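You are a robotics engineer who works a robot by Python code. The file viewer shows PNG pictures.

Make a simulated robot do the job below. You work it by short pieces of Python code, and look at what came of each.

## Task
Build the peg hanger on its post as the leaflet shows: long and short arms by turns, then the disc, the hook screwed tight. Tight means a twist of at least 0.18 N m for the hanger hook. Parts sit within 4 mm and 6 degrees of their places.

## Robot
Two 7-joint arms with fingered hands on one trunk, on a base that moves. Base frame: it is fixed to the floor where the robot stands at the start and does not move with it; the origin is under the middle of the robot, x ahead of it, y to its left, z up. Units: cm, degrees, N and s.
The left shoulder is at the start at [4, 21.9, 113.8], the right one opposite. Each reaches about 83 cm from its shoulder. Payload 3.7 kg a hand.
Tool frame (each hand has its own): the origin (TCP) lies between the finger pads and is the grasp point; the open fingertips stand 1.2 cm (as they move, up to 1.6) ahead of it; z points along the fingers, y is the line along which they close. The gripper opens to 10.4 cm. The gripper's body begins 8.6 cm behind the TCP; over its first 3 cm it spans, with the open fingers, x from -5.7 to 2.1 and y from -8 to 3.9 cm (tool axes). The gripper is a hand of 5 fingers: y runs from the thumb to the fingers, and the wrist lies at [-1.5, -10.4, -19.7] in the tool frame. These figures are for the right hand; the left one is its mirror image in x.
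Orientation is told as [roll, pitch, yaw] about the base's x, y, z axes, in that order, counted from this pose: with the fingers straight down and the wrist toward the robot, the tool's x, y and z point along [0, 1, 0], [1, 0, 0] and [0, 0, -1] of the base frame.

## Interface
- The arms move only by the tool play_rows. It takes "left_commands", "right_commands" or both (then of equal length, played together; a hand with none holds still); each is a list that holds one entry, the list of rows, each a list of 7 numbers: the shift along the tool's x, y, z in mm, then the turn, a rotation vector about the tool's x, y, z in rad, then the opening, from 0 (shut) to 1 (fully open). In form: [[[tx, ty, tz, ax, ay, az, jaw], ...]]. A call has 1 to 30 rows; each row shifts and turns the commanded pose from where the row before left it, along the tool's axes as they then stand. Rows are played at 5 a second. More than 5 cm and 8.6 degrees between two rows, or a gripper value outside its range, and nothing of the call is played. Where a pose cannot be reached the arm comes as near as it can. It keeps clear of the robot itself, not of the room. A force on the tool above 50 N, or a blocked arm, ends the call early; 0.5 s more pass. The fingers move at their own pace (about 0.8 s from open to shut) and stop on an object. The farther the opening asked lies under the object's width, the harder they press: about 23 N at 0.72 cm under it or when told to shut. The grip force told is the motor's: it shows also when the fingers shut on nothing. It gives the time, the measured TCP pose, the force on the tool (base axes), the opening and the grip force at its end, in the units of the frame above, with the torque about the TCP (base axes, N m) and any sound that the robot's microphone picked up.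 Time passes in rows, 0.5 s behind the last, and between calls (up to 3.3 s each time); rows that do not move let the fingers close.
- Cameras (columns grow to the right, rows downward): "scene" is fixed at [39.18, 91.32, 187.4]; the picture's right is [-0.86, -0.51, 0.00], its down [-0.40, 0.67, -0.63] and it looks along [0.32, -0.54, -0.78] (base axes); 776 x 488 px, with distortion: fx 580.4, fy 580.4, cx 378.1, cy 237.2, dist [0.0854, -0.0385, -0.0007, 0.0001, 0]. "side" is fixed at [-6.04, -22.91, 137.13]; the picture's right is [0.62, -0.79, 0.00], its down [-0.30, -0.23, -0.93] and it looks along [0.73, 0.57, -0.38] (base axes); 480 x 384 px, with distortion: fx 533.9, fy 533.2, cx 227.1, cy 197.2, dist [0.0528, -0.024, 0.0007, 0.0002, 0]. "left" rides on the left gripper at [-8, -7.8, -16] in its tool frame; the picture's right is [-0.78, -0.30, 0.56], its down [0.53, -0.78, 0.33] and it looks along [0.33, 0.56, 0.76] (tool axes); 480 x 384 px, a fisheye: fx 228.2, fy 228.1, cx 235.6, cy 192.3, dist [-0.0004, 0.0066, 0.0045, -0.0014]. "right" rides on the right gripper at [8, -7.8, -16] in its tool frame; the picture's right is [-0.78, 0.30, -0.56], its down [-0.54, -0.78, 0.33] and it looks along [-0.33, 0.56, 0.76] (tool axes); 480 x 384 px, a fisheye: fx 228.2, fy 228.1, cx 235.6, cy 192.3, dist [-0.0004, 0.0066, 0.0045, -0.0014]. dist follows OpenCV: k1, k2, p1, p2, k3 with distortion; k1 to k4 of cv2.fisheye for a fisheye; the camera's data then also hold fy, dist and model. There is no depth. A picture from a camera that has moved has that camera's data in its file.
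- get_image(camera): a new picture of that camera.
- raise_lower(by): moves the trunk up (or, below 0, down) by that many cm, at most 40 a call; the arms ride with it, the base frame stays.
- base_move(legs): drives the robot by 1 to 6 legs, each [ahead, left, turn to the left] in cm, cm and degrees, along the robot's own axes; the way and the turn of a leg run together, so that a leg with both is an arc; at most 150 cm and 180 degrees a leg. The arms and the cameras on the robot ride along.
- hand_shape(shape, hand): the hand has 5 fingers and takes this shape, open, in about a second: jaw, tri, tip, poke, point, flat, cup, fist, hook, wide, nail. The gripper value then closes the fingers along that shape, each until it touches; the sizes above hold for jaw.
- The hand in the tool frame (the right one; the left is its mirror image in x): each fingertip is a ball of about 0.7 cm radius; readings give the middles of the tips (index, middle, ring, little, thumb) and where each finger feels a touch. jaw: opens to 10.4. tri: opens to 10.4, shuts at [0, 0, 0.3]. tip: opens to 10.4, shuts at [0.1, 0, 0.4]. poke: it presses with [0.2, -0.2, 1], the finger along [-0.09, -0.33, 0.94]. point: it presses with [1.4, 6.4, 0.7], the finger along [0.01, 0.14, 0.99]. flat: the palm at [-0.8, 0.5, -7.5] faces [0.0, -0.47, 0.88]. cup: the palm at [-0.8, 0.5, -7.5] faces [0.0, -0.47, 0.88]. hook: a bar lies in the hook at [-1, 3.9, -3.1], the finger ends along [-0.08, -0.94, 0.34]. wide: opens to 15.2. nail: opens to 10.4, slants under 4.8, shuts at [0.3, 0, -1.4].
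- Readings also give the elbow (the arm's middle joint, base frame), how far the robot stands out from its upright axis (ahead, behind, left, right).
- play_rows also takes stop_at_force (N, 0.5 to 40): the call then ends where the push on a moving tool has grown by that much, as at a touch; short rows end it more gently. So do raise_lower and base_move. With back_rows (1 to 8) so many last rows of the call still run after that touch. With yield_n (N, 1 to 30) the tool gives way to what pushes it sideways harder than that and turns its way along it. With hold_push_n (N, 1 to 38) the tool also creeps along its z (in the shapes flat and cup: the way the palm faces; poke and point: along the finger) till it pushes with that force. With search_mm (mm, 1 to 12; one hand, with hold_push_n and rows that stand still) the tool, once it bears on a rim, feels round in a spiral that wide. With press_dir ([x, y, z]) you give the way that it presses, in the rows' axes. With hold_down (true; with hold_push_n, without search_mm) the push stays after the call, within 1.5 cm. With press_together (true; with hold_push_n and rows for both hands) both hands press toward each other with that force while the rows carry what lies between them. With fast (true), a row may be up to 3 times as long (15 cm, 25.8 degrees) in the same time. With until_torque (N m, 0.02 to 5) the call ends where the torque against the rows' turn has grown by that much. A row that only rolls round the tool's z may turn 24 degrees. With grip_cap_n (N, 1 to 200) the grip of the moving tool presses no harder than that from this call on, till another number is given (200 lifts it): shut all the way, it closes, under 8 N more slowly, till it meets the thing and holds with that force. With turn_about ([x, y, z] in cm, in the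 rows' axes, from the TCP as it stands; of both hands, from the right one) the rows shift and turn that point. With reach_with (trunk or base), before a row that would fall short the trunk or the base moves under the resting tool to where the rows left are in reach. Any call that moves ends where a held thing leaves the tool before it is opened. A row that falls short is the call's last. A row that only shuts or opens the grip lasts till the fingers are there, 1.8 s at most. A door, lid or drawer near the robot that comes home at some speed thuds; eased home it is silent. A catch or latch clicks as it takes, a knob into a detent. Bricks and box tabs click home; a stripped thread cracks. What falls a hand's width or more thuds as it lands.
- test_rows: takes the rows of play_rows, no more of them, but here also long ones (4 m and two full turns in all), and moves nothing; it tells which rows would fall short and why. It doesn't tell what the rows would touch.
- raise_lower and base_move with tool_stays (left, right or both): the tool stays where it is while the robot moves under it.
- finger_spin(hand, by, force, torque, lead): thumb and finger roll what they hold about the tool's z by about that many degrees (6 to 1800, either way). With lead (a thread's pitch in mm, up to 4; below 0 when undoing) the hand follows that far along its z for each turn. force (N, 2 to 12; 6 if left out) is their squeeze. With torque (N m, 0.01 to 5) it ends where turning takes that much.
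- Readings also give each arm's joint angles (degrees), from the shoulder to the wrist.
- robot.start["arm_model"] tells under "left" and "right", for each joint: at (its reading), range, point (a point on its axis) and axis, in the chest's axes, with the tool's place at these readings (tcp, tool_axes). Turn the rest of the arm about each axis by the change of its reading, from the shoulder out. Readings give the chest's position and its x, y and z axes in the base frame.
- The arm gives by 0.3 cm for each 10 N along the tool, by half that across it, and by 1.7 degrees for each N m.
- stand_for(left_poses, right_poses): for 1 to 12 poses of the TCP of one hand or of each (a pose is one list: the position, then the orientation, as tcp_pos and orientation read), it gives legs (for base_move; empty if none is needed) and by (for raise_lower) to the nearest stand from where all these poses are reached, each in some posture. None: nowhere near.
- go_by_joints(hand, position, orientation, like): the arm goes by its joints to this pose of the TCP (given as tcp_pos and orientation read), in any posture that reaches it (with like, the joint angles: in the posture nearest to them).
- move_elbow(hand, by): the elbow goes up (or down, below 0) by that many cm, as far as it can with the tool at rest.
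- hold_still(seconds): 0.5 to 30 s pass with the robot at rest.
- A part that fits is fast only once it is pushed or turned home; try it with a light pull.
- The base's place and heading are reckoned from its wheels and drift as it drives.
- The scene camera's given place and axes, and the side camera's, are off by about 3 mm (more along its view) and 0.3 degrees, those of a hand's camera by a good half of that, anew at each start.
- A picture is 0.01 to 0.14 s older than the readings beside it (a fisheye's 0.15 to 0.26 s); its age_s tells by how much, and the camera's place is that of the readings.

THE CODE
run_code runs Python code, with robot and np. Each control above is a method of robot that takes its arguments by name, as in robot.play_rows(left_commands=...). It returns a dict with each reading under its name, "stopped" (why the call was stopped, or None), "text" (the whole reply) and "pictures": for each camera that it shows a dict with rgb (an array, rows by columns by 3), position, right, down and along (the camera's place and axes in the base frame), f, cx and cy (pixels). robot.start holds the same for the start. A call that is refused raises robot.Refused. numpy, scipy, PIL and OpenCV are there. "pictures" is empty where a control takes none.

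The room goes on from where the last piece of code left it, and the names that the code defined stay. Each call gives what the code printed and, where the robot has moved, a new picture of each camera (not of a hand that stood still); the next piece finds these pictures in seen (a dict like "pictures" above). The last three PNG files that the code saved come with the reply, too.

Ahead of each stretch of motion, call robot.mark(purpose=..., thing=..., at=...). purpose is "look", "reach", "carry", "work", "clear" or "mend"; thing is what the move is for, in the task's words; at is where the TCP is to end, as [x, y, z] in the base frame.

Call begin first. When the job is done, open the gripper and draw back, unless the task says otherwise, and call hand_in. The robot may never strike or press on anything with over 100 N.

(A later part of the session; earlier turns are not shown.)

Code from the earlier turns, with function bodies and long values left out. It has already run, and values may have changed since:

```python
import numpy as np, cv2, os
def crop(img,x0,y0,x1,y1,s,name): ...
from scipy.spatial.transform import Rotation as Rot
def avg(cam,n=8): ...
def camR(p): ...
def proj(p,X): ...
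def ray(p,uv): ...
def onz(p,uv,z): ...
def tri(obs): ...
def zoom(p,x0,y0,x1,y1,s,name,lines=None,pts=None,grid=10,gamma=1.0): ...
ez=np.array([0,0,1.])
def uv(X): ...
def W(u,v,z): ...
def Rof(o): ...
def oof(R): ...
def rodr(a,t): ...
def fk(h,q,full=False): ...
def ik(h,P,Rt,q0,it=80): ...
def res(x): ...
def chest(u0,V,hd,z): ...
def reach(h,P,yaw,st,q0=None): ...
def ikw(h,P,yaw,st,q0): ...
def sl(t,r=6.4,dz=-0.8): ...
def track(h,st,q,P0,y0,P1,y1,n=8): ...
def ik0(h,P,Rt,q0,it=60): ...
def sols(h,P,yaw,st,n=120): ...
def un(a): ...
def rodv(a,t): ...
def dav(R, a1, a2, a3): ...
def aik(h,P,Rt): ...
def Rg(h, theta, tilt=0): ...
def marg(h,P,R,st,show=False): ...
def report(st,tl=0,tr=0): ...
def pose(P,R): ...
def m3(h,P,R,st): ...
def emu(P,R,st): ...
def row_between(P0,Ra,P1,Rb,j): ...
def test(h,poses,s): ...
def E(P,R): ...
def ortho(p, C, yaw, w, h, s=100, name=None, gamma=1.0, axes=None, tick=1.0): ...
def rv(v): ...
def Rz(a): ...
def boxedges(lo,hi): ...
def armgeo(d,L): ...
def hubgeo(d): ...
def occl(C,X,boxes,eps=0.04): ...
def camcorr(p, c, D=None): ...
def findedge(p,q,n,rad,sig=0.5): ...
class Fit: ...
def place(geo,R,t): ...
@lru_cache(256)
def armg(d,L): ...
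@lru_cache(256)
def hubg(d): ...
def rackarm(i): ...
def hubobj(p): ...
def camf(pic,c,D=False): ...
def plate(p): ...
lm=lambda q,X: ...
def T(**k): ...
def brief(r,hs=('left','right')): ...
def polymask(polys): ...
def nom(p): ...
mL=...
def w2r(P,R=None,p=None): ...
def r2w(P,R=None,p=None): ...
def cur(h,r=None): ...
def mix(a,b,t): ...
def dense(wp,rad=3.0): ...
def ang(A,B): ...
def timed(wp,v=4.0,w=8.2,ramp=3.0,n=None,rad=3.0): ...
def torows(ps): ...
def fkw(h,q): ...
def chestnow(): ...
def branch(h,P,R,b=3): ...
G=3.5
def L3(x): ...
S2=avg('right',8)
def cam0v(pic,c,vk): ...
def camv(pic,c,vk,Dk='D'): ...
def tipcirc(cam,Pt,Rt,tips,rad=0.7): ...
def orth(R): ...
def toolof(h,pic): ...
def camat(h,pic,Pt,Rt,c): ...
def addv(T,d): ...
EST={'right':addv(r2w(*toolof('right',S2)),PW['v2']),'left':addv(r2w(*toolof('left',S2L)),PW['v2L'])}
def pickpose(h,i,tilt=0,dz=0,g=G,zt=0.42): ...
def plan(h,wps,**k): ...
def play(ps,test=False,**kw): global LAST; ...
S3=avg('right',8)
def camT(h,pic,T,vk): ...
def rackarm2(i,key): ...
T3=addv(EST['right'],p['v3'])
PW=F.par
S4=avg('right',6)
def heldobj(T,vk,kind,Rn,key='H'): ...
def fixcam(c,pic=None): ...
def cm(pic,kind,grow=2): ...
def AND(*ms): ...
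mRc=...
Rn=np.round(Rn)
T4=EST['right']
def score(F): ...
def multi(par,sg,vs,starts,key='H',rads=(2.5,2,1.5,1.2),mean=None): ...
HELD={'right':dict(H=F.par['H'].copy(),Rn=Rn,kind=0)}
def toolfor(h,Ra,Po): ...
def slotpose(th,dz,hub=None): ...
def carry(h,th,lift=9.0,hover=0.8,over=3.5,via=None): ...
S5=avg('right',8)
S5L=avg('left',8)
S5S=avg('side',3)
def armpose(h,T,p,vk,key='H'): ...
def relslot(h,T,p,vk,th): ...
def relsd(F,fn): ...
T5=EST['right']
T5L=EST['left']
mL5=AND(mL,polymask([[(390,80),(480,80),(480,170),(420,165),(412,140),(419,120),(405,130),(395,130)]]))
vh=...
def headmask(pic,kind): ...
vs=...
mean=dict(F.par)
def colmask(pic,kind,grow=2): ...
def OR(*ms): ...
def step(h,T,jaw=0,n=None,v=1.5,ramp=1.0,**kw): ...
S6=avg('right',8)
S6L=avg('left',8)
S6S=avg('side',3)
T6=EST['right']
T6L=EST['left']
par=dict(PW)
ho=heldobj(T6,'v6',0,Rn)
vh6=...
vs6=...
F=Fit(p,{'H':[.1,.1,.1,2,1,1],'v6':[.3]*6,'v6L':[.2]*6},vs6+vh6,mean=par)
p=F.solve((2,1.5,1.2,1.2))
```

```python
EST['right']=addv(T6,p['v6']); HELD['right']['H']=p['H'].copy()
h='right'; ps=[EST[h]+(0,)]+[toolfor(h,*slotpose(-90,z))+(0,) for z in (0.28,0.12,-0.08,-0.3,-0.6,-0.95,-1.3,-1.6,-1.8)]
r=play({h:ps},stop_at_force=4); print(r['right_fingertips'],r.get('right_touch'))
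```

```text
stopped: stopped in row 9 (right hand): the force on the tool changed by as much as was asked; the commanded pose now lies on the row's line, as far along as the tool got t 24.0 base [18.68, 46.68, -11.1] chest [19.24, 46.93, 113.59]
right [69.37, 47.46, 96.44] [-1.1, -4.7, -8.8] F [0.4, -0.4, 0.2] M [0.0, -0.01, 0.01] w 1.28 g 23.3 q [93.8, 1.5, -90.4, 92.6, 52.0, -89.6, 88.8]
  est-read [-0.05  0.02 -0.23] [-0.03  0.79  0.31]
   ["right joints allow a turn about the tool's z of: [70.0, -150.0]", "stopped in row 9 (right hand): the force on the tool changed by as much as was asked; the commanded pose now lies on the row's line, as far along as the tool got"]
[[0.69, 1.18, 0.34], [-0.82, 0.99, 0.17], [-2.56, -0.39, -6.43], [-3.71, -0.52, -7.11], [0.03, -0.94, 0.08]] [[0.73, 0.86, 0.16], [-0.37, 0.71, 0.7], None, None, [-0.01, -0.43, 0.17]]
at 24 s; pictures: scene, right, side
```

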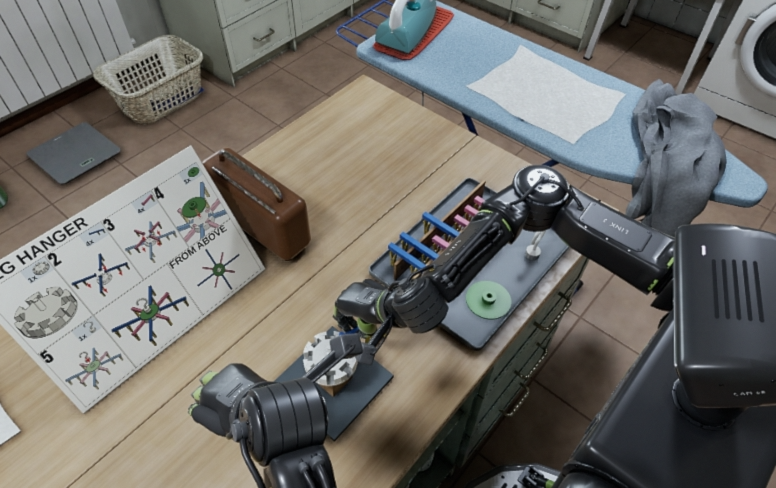

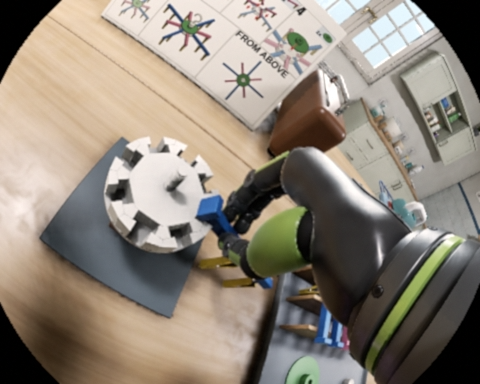

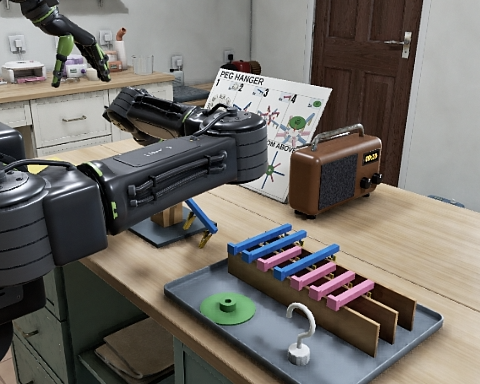

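```python
S7=avg('right',8); S7L=avg('left',8); S7S=avg('side',3); S7C=avg('scene',3)
zoom(S7,160,165,300,305,8,'a.png',gamma=0.8); zoom(S7L,350,100,440,180,12,'b.png',gamma=0.8); zoom(S7S,150,180,250,260,10,'c.png')
```

```text
at 24 s; pictures: a.png, b.png, c.png
```

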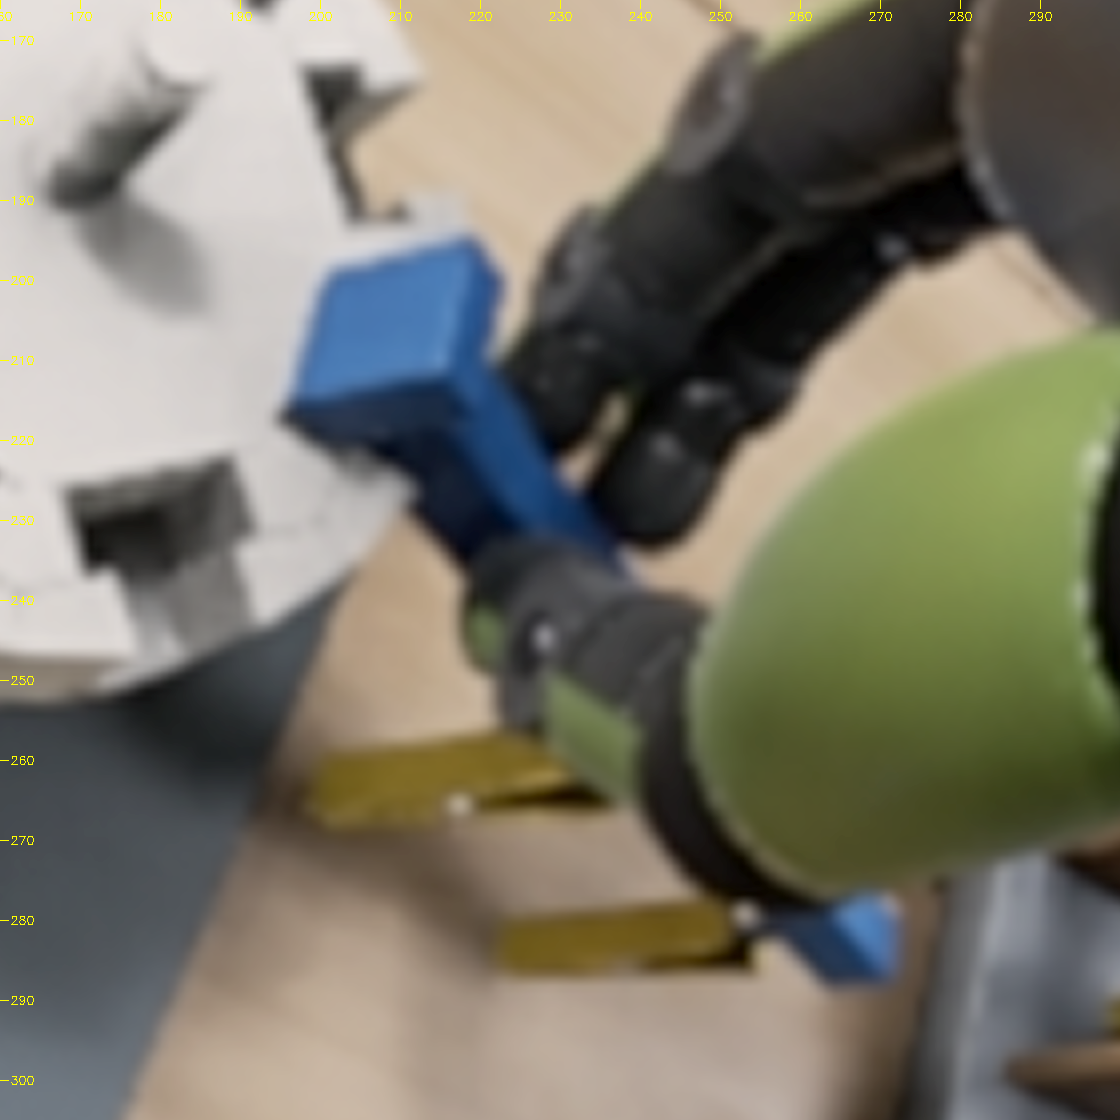

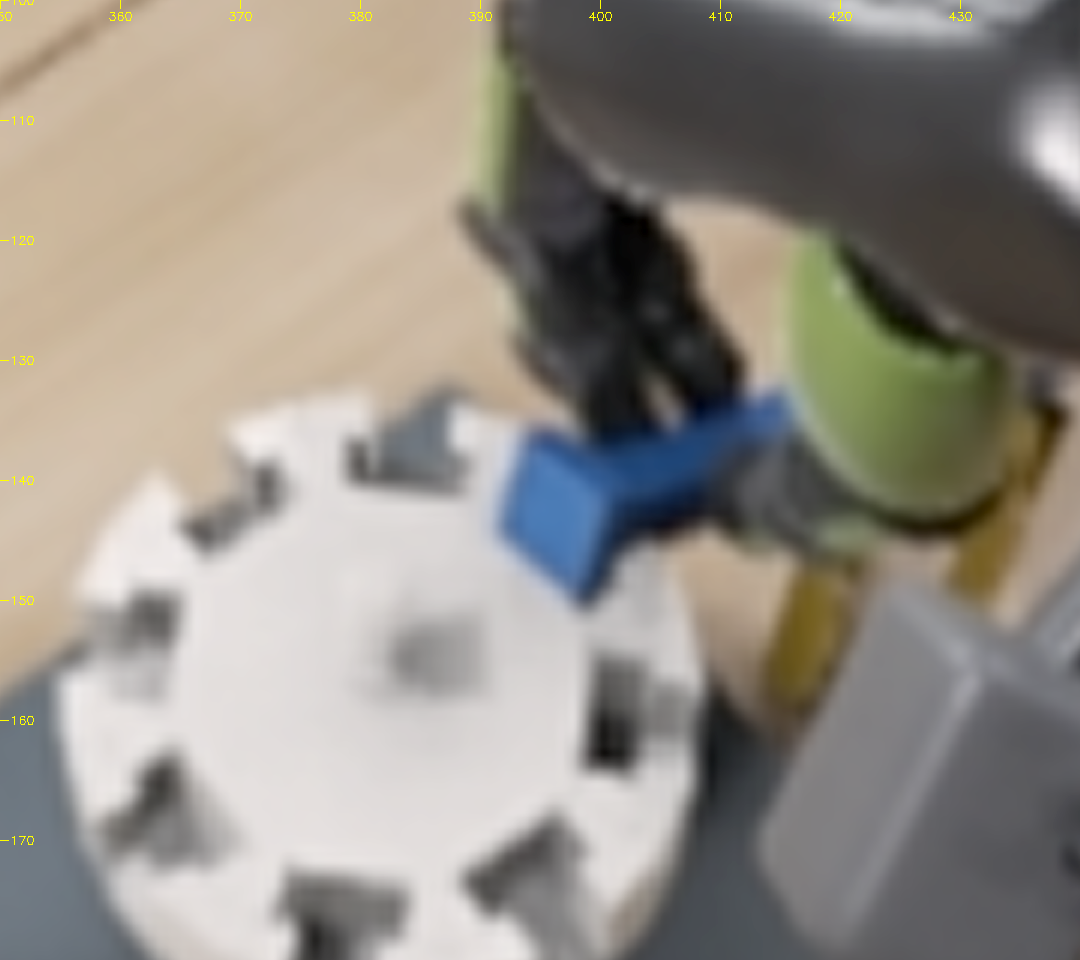

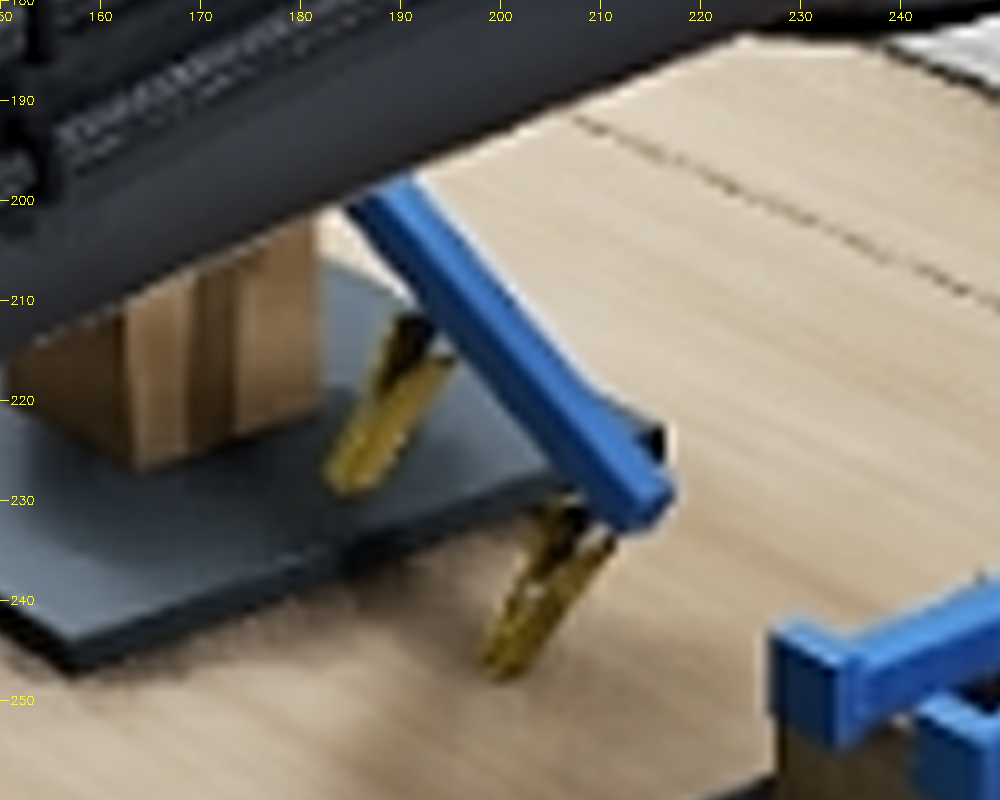

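```python
T7=(EST['right'][0]+0.2*ez,EST['right'][1]); T7L=EST['left']
par=dict(PW); par['v7']=np.zeros(6); par['v7L']=p['v6L'].copy(); par['H']=HELD['right']['H'].copy(); ho=heldobj(T7,'v7',0,Rn)
mL7=AND(mL,polymask([[(385,80),(480,80),(480,185),(412,180),(412,150),(408,140),(419,120),(405,136),(392,130)]]))
vh7=[(S7,camT('right',S7,T7,'v7'),[hubobj,plate],AND(mRc,lambda q,X:~cm(S7,0,3)(q,X))),(S7L,camT('left',S7L,T7L,'v7L'),[hubobj,plate],AND(mL7,lambda q,X:~cm(S7L,0,3)(q,X)))]
vs7=[(S7,camT('right',S7,T7,'v7'),[ho],AND(cm(S7,0,2),lambda q,X:(q[:,1]<232)|(q[:,1]>279))),(S7L,camT('left',S7L,T7L,'v7L'),[ho],AND(cm(S7L,0,2),lambda q,X:q[:,0]<414)),(S7S,fixcam('side'),[ho],lambda q,X:(q[:,0]>186)&(q[:,1]>200))]
F=Fit(par,{'v7':[.4]*6,'v7L':[.2]*6},vh7); p=F.solve((4,3,2,1.5)); print(p['v7'],p['v7L'])
q=dict(p); q['H']=np.array([0,0.15,0.5,-4,30,-2.])
F=multi(q,{'H':[.4,.3,.4,8,5,5]},vs7,[[0,0,z,0,b,a] for z in (0,.25) for b in (-3,0,3) for a in (0,)],rads=(4,3,2,1.5))
F=Fit(F.par,{'H':[.4,.3,.4,8,5,5],'v7':[.4]*6,'v7L':[.2]*6},vs7+vh7); p=F.solve((1.5,1.2))
for k in F.sig: print(k,np.round(p[k],3),np.round(F.sd[k],2))
print('rel',np.round(relslot('right',T7,p,'v7',-90),3))
Ra,Po=armpose('right',T7,p,'v7'); Rs,Ps=slotpose(-90,0)
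for c in ([0,.89,0],[0,-.89,0],[.75,.89,0],[.75,-.89,0]): print(np.round(Rs.T@(Po+Ra@np.array(c)-Ps),2))
print('tool in slot',Rs.T@(addv(T7,p['v7'])[0]-Ps))
F.show(0,(180,185,290,295),9,'a.png',gamma=0.8);F.show(1,(380,120,430,160),16,'b.png');F.show(2,(175,190,225,250),14,'c.png')
```

```text
n,med|res|: [(459, 0.13), (192, 0.16)]
[ 0.15181005  0.05353778  0.34891049  0.10517586 -0.47190129  0.30876409] [-0.01640741  0.00225849 -0.00891872 -0.07599931  0.02781465  0.09615348]
   137.0 [  0.2    0.04   0.46 -15.16  27.43  -0.46]
   136.9 [  0.2    0.04   0.46 -15.16  27.44  -0.46]
   136.1 [  0.22   0.05   0.47 -15.18  27.9   -0.03]
   137.0 [  0.2    0.04   0.46 -15.16  27.43  -0.46]
   136.7 [  0.21   0.04   0.46 -15.12  27.64  -0.25]
   75.8 [ 0.34  0.04  0.46  4.18 30.71 -2.51]
n,med|res|: [(90, 0.21), (39, 0.17), (54, 0.11), (454, 0.13), (189, 0.16)]
H [  0.188   0.026   0.453 -15.731  27.122  -0.682] [0.03 0.04 0.07 1.19 0.31 0.43]
v7 [ 0.151  0.053  0.342  0.151 -0.496  0.301] [0.01 0.01 0.02 0.09 0.12 0.08]
v7L [-0.028  0.02  -0.01  -0.118  0.056  0.158] [0.08 0.08 0.1  0.15 0.15 0.15]
rel [ -0.208  -0.175   0.391 -12.011  25.806   2.824]
[-0.29  0.69  0.22]
[-0.12 -1.04  0.56]
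[ 0.38  0.7  -0.11]
[ 0.55 -1.04  0.23]
tool in slot [ 3.34869667 -0.11154203 -0.22050949]
at 24 s; pictures: a.png, b.png, c.png
```

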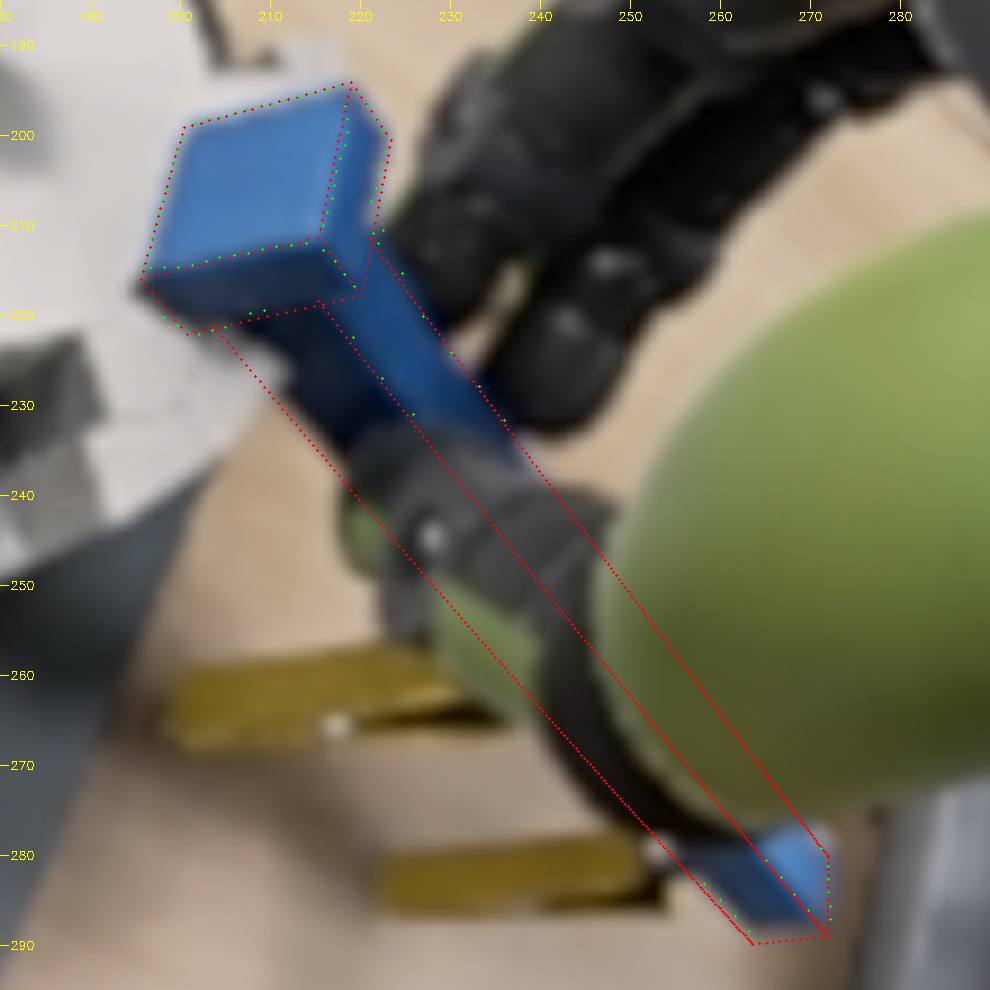

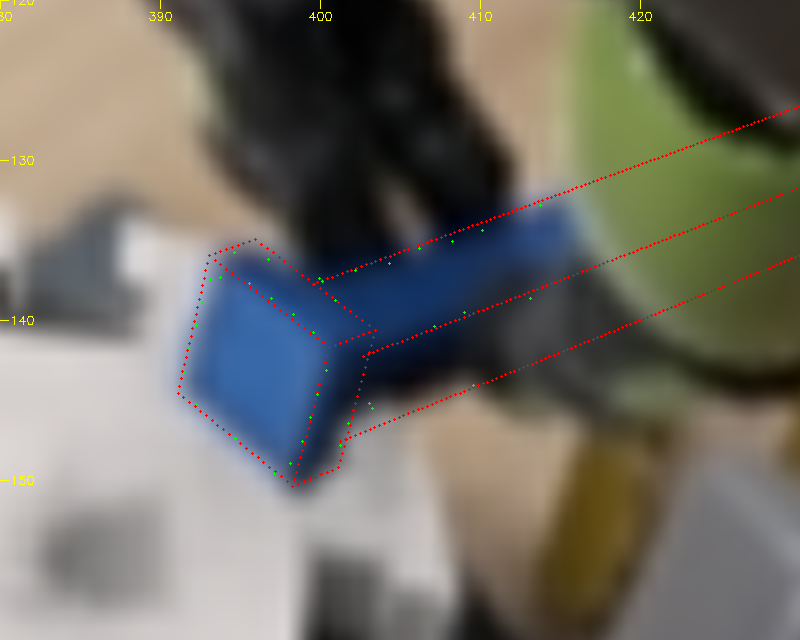

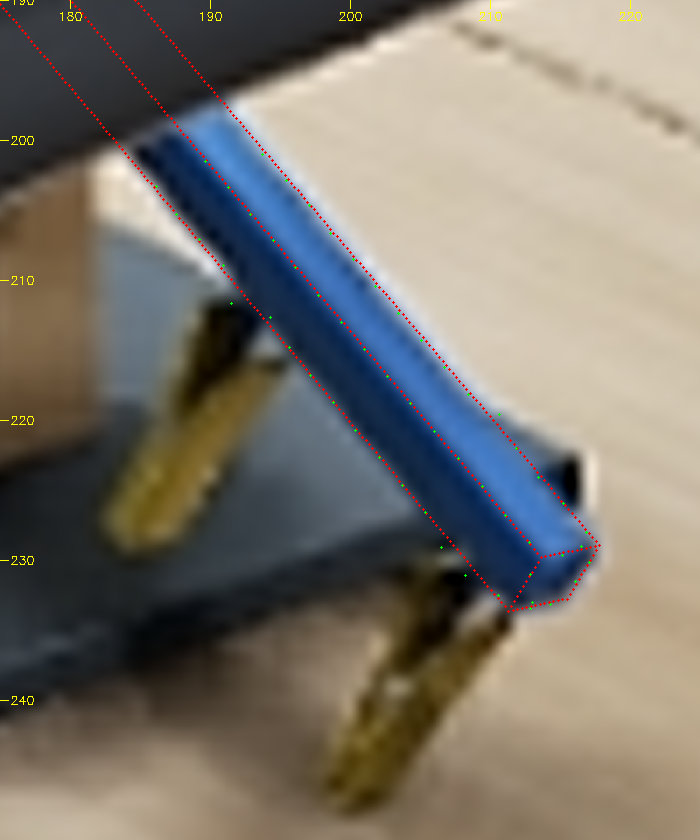

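```python
P7=dict(p)
v6=np.array([-0.009,-0.131,0.12,-0.026,0.332,0.181]); v5=np.array([-0.104,-0.212,-0.169,0.123,0.476,0.115])
TT={'2':(S2,addv(r2w(*toolof('right',S2)),PW['v2']),[58.74,1.6,100.35],[0.2,0.3,79.0]),'3':(S3,T3,[58.51,1.05,93.34],[-0.1,-0.1,79.1]),'4':(S4,addv(T4,PW['v4']),[58.38,0.86,93.28],[-0.1,-0.1,79.0]),
    '5':(S5,addv(T5,v5),[69.21,46.87,98.4],[0,-1.6,-7.9]),'6':(S6,addv(T6,v6),[69.39,47.26,98.16],[-1.2,-3.6,-8.8]),'7':(S7,addv(T7,p['v7']),[69.37,47.46,96.44],[-1.1,-4.7,-8.8])}
for k,(S,Tt,rp,ro) in TT.items():
    a=r2w(*toolof('right',S)); b=r2w(np.array(rp),Rof(ro))
    print(k,'vision-cam',np.round(Tt[0]-a[0],2),np.round(np.degrees(Rot.from_matrix(Tt[1]@a[1].T).as_rotvec()),2),' vision-tcp',np.round(Tt[0]-b[0],2),np.round(np.degrees(Rot.from_matrix(Tt[1]@b[1].T).as_rotvec()),2))
for q_,k in (([75.9,63.3,-69.1,72.1,118.2,-90.3,-80.9],'3'),([75.7,63.3,-69.1,71.7,118.2,-90.3,-81.4],'4'),([95.2,3.3,-87.7,92.2,56.8,-89.2,85.5],'5'),([95.5,1.8,-89.0,91.8,54.8,-90.2,87.0],'6'),([93.8,1.5,-90.4,92.6,52.0,-89.6,88.8],'7')):
    print(k,np.round(TT[k][1][0]-r2w(fkw('right',q_)[0]),2))
print(robot.test_rows(right_commands=[[[0,0,0,0,0,0,0]]])['text'])
```

```text
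2 vision-cam [ 0.03 -0.03 -0.08] [-0.07 -0.06 -0.07]  vision-tcp [0.23 0.15 0.08] [ 0.02 -0.11  0.06]
3 vision-cam [0.03 0.14 0.25] [-0.03  0.04 -0.11]  vision-tcp [0.11 0.24 0.35] [ 0.01 -0.03 -0.06]
4 vision-cam [-0.07 -0.06  0.1 ] [ 0.02 -0.1  -0.06]  vision-tcp [0.11 0.19 0.11] [ 0.   -0.12  0.  ]
5 vision-cam [-0.23  0.23  0.1 ] [-0.1   0.07  0.19]  vision-tcp [-0.08  0.3   0.12] [-0.11  0.11  0.1 ]
6 vision-cam [-0.21  0.08  0.17] [-0.01  0.23  0.35]  vision-tcp [-0.08  0.09  0.22] [-0.1   0.27  0.49]
7 vision-cam [-0.02  0.05  0.13] [0.13 0.23 0.52]  vision-tcp [0.1  0.07 0.32] [0.12 0.29 0.61]
3 [0.2  0.13 0.26]
4 [0.09 0.09 0.14]
5 [ 0.11  0.32 -0.03]
6 [0.01 0.24 0.03]
7 [ 0.19  0.15 -0.01]
every row is in reach
right fingertips at the last pose, as now bent (base frame): [[70.7, 48.1, 96.3], [70.3, 46.6, 96.5], [68.1, 45.4, 103.1], [67.8, 44.2, 103.7], [68.5, 47.7, 96.4]]
at 24 s; pictures: scene, side
```

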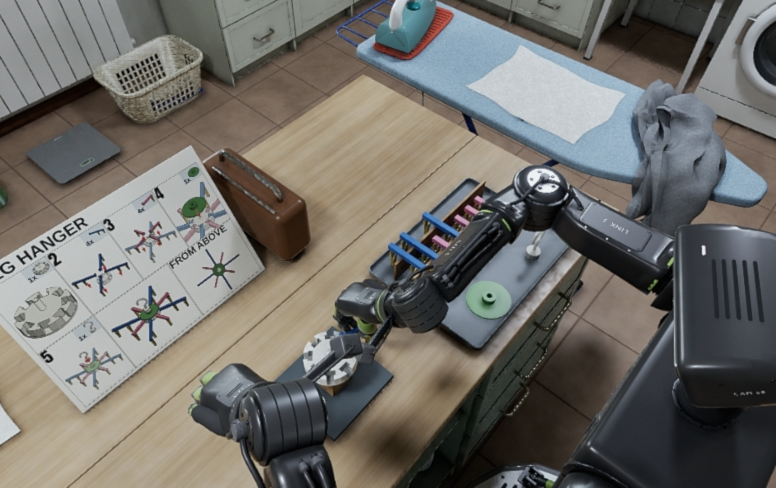

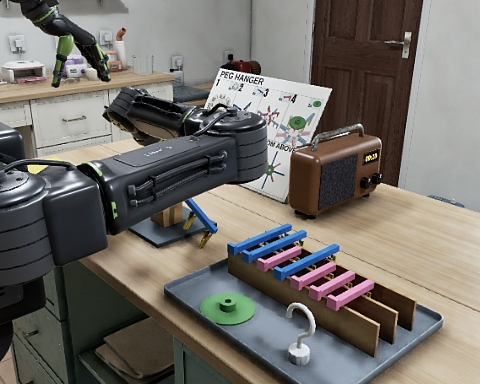

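```python
def report_arm(Ra,Po,th,hub=None):
    Rs,Ps=slotpose(th,0,hub)
    for nm,c in (('head in+',[0,.885,0]),('head in-',[0,-.885,0]),('head out+',[.74,.885,0]),('head out-',[.74,-.885,0]),('bar1.2+',[1.2,.59,0]),('bar1.2-',[1.2,-.59,0]),('bar2+',[2,.59,0]),('bar2-',[2,-.59,0])): print(nm,np.round(Rs.T@(Po+Ra@np.array(c)-Ps),2),end='; ')
    print()
Ra,Po=armpose('right',T7,P7,'v7'); report_arm(Ra,Po,-90)
camr=vs7[0][1](P7); Rs,Ps=slotpose(-90,0); print('ray',Rs.T@un(Po-camr['position']),np.linalg.norm(Po-camr['position']))
for sub,nm in ((vs7[:1],'right only'),(vs7[:2],'hands'),(vs7[::2],'right+side')):
    F=Fit(P7,{'H':[.6,.6,.6,8,5,5]},sub); q=F.solve((1.5,1.2,1.2),verbose=False); print(nm,np.round(q['H'],2),F.sd['H'].round(2),np.round(relslot('right',T7,q,'v7',-90),2))
F=Fit(P7,{'H':[.4,.3,.4,8,5,5]},[(S7,vs7[0][1],[ho,hubobj],None)]); F.show(0,(185,188,240,243),18,'a.png',gamma=0.6); zoom(S7,185,188,240,243,18,'b.png',gamma=0.5)
zoom(S7C,325,300,385,360,16,'c.png',gamma=0.7)
```

```text
head in+ [-0.29  0.69  0.22]; head in- [-0.13 -1.04  0.56]; head out+ [ 0.37  0.69 -0.1 ]; head out- [ 0.54 -1.04  0.24]; bar1.2+ [ 0.82  0.4  -0.25]; bar1.2- [ 0.93 -0.75 -0.02]; bar2+ [ 1.54  0.4  -0.6 ]; bar2- [ 1.65 -0.75 -0.37]; 
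ray [ 0.23142728  0.52462812 -0.81927208] 17.730537299025656
right only [  0.16   0.1    0.54 -14.96  27.13  -0.52] [0.05 0.08 0.14 1.3  0.33 0.48] [ -0.19  -0.11   0.31 -11.24  25.83   3.  ]
hands [  0.19   0.05   0.47 -15.16  27.21  -0.41] [0.04 0.06 0.1  1.23 0.3  0.44] [ -0.21  -0.17   0.39 -11.44  25.89   3.11]
right+side [  0.18   0.03   0.46 -15.78  27.09  -0.7 ] [0.03 0.04 0.07 1.25 0.33 0.45] [ -0.21  -0.17   0.38 -12.06  25.77   2.81]
at 24 s; pictures: a.png, b.png, c.png
```

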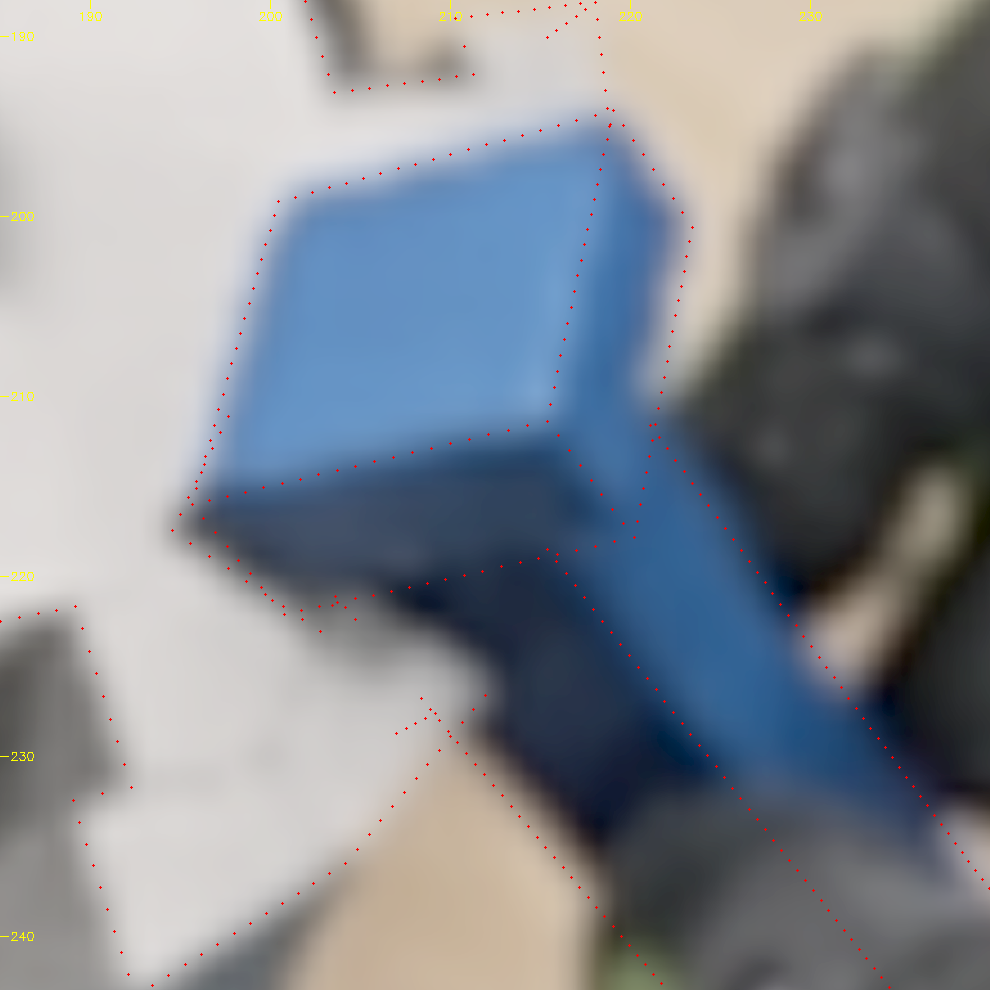

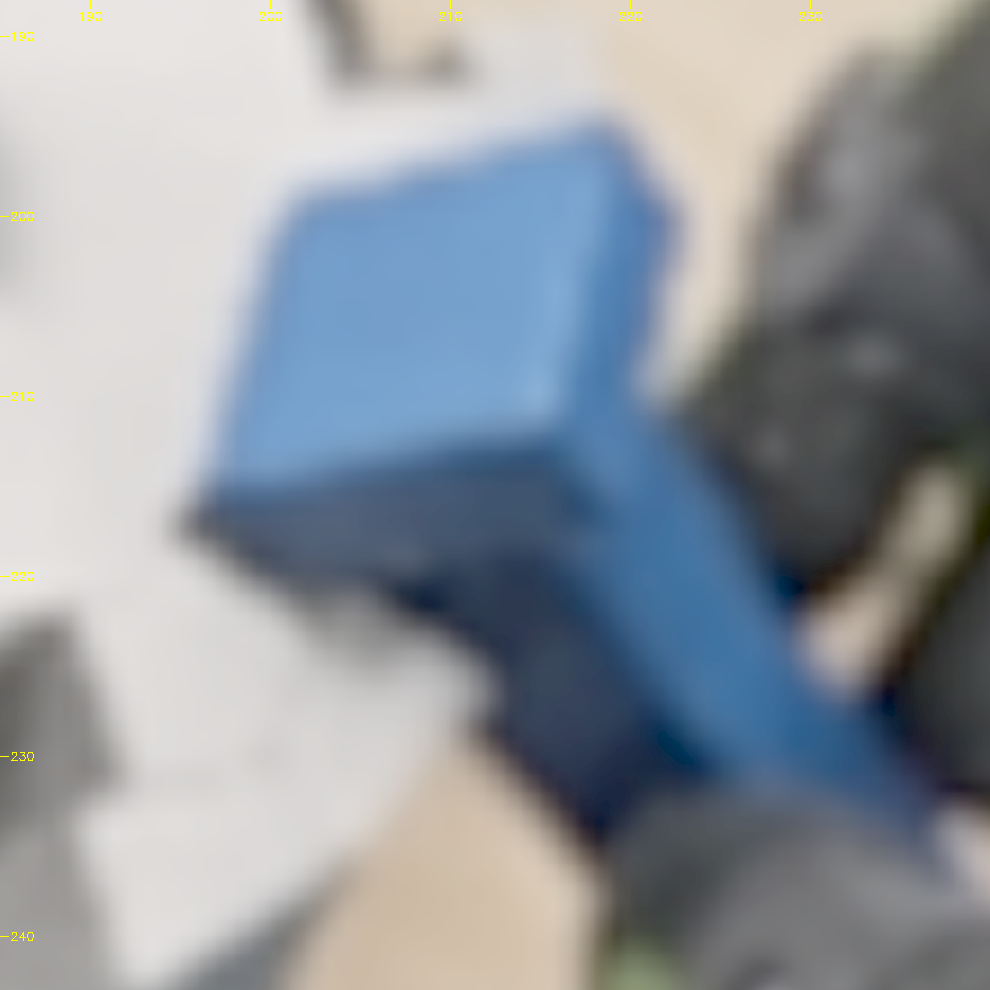

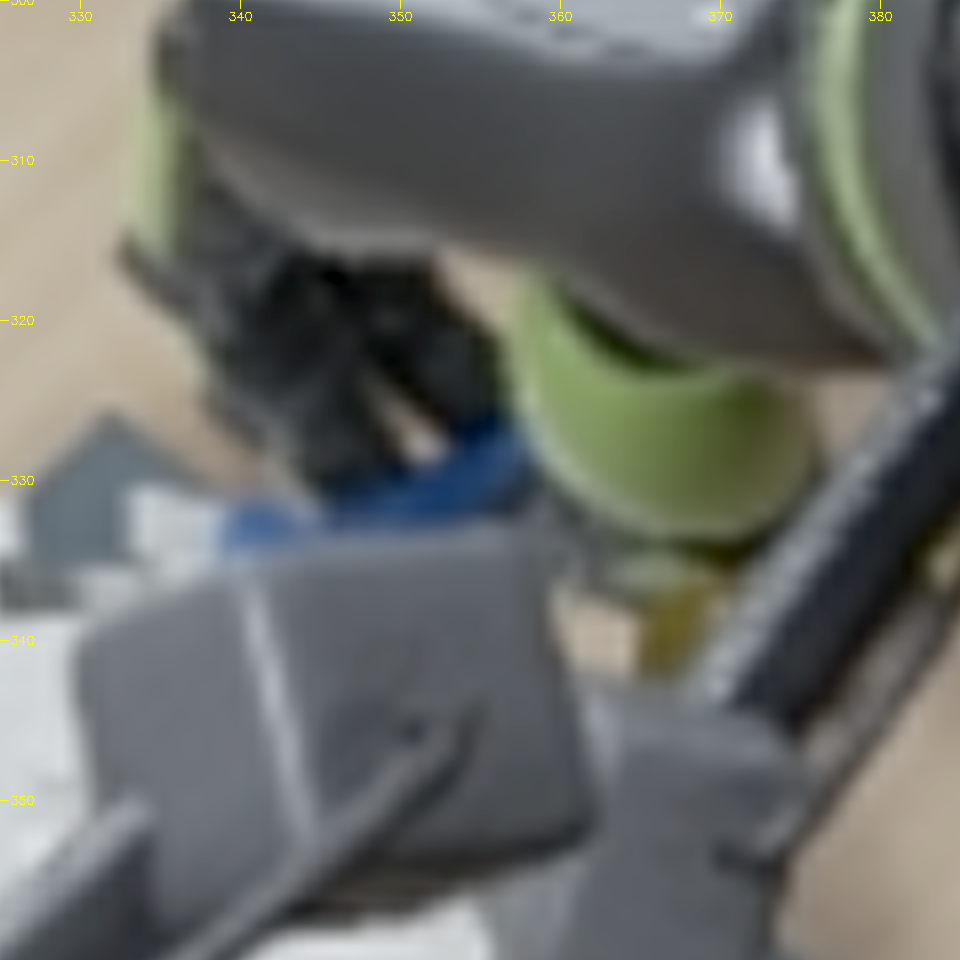

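```python
h='right'; EST[h]=addv(T7,P7['v7']); Hn=P7['H'].copy(); rayw=un(Po-camr['position']); Hn[:3]+=EST[h][1].T@(0.2*rayw); Hn[3]+=0.6; HELD[h]['H']=Hn
def armnow(h):
    Pt,Rt=EST[h]; H=HELD[h]['H']; Ra=Rt@HELD[h]['Rn']@rv(H[3:]); return Ra,Pt+Rt@H[:3]-Ra@np.array([G,0,0.53])
def armat(th,rot,pe,pt=(0.72,0,0)):
    Rs,Ps=slotpose(th,0); Ra=Rs@rv(rot); return Ra,Ps+Rs@np.array(pe)-Ra@np.array(pt)
Ra,Po=armnow(h); report_arm(Ra,Po,-90); r0=np.degrees(Rot.from_matrix(Rs.T@Ra).as_rotvec()); pe0=Rs.T@(Po+Ra@np.array([.72,0,0])-Ps); print(r0,pe0)
keys=[(r0*[.85,.95,.85],pe0+[.03,0,0.0]),(r0*[.55,.8,.55],[0.62,-0.03,-0.14]),(r0*[.25,.6,.25],[0.68,-0.01,-0.17]),(r0*[.08,.42,.08],[0.72,0,-0.22]),([0,8,0],[0.73,0,-0.27])]
ps=[EST[h]+(0,)]+[toolfor(h,*armat(-90,a,b))+(0,) for a,b in keys]
full=ps+[toolfor(h,*armat(-90,[0,0,0],[.72,0,z]))+(0,) for z in (-.6,-1.7)]
for x in full: print(np.round(x[0],2),np.round(oof(x[1]),1),np.round(branch(h,*w2r(x[0],x[1]))[1].max()))
play({h:full},test=True)
```

```text
head in+ [-0.24  0.79  0.07]; head in- [-0.08 -0.94  0.39]; head out+ [ 0.42  0.8  -0.26]; head out- [ 0.58 -0.94  0.06]; bar1.2+ [ 0.86  0.51 -0.4 ]; bar1.2- [ 0.97 -0.65 -0.19]; bar2+ [ 1.58  0.51 -0.75]; bar2- [ 1.69 -0.64 -0.54]; 
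[-11.4110804   25.82171022   2.83041418] [ 0.48603997 -0.07072323 -0.08811915]
[69.38 48.12 96.76] [-1.  -4.4 -7.9] 24.0
[69.34 48.09 96.82] [-2.4 -5.9 -8.4] 23.0
[69.3  48.   96.96] [-6.4 -9.1 -9.1] 21.0
[69.24 47.98 97.17] [-11.8 -12.3  -9.3] 17.0
[69.21 47.98 97.35] [-16.6 -14.1  -8.8] 14.0
[69.19 48.01 97.43] [-19.6 -14.8  -8.4] 12.0
[69.21 48.15 97.48] [-27.8 -14.4  -6.3] 8.0
[69.21 48.15 96.38] [-27.8 -14.4  -6.3] 8.0
7 rows; every row is in reach
at 24 s; pictures: scene, side
```

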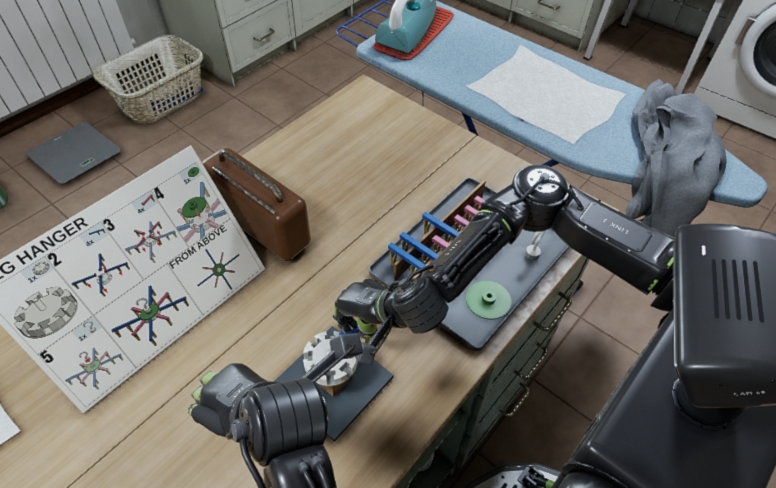

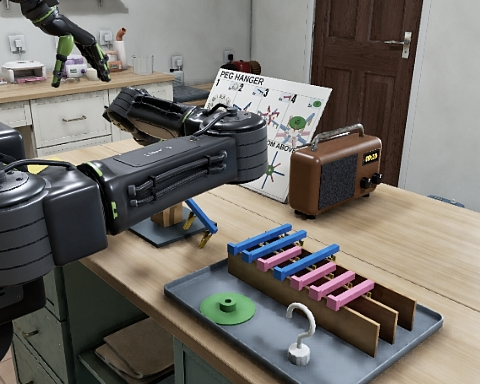

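```python
def sub(ps,k=2):
    out=[ps[0]]
    for a,b in zip(ps,ps[1:]): out+=[mix(a,b,(i+1)/k) for i in range(k)]
    return out
robot.mark(purpose='mend',thing='long arm (first): level it and set its head in the slot',at=L3(w2r(full[-1][0])))
r=play({h:sub(ps,2)+[ps[-1]]*2},stop_at_force=5); print(r['right_fingertips'],r.get('right_touch'))
S8=avg('right',8); S8L=avg('left',8); S8S=avg('side',3); S8C=avg('scene',3)
zoom(S8,160,165,300,305,8,'a.png',gamma=0.7); zoom(S8L,350,100,440,180,12,'b.png',gamma=0.8)
```

```text
stopped: None t 26.9 base [18.68, 46.68, -11.0] chest [19.25, 46.96, 113.67]
right [69.24, 47.43, 97.16] [-19.6, -15.2, -9.1] F [-0.5, -0.7, 0.9] M [0.02, -0.02, 0.01] w 0.99 g 22.8 q [96.4, -10.5, -97.4, 86.2, 45.6, -103.8, 87.0]
  est-read [ 0.04 -0.01  0.27] [0.09 0.34 0.41]
   ["right joints allow a turn about the tool's z of: [30.0, -140.0]"]
[[0.79, 1.32, 0.36], [-0.68, 0.99, 0.29], [-2.56, -0.39, -6.43], [-3.71, -0.52, -7.11], [0.11, -0.83, 0.12]] [[0.76, 0.91, 0.12], [-0.26, 0.78, 1.02], None, None, [0.18, -0.31, 0.39]]
at 27 s; pictures: scene, right, side, a.png, b.png
```

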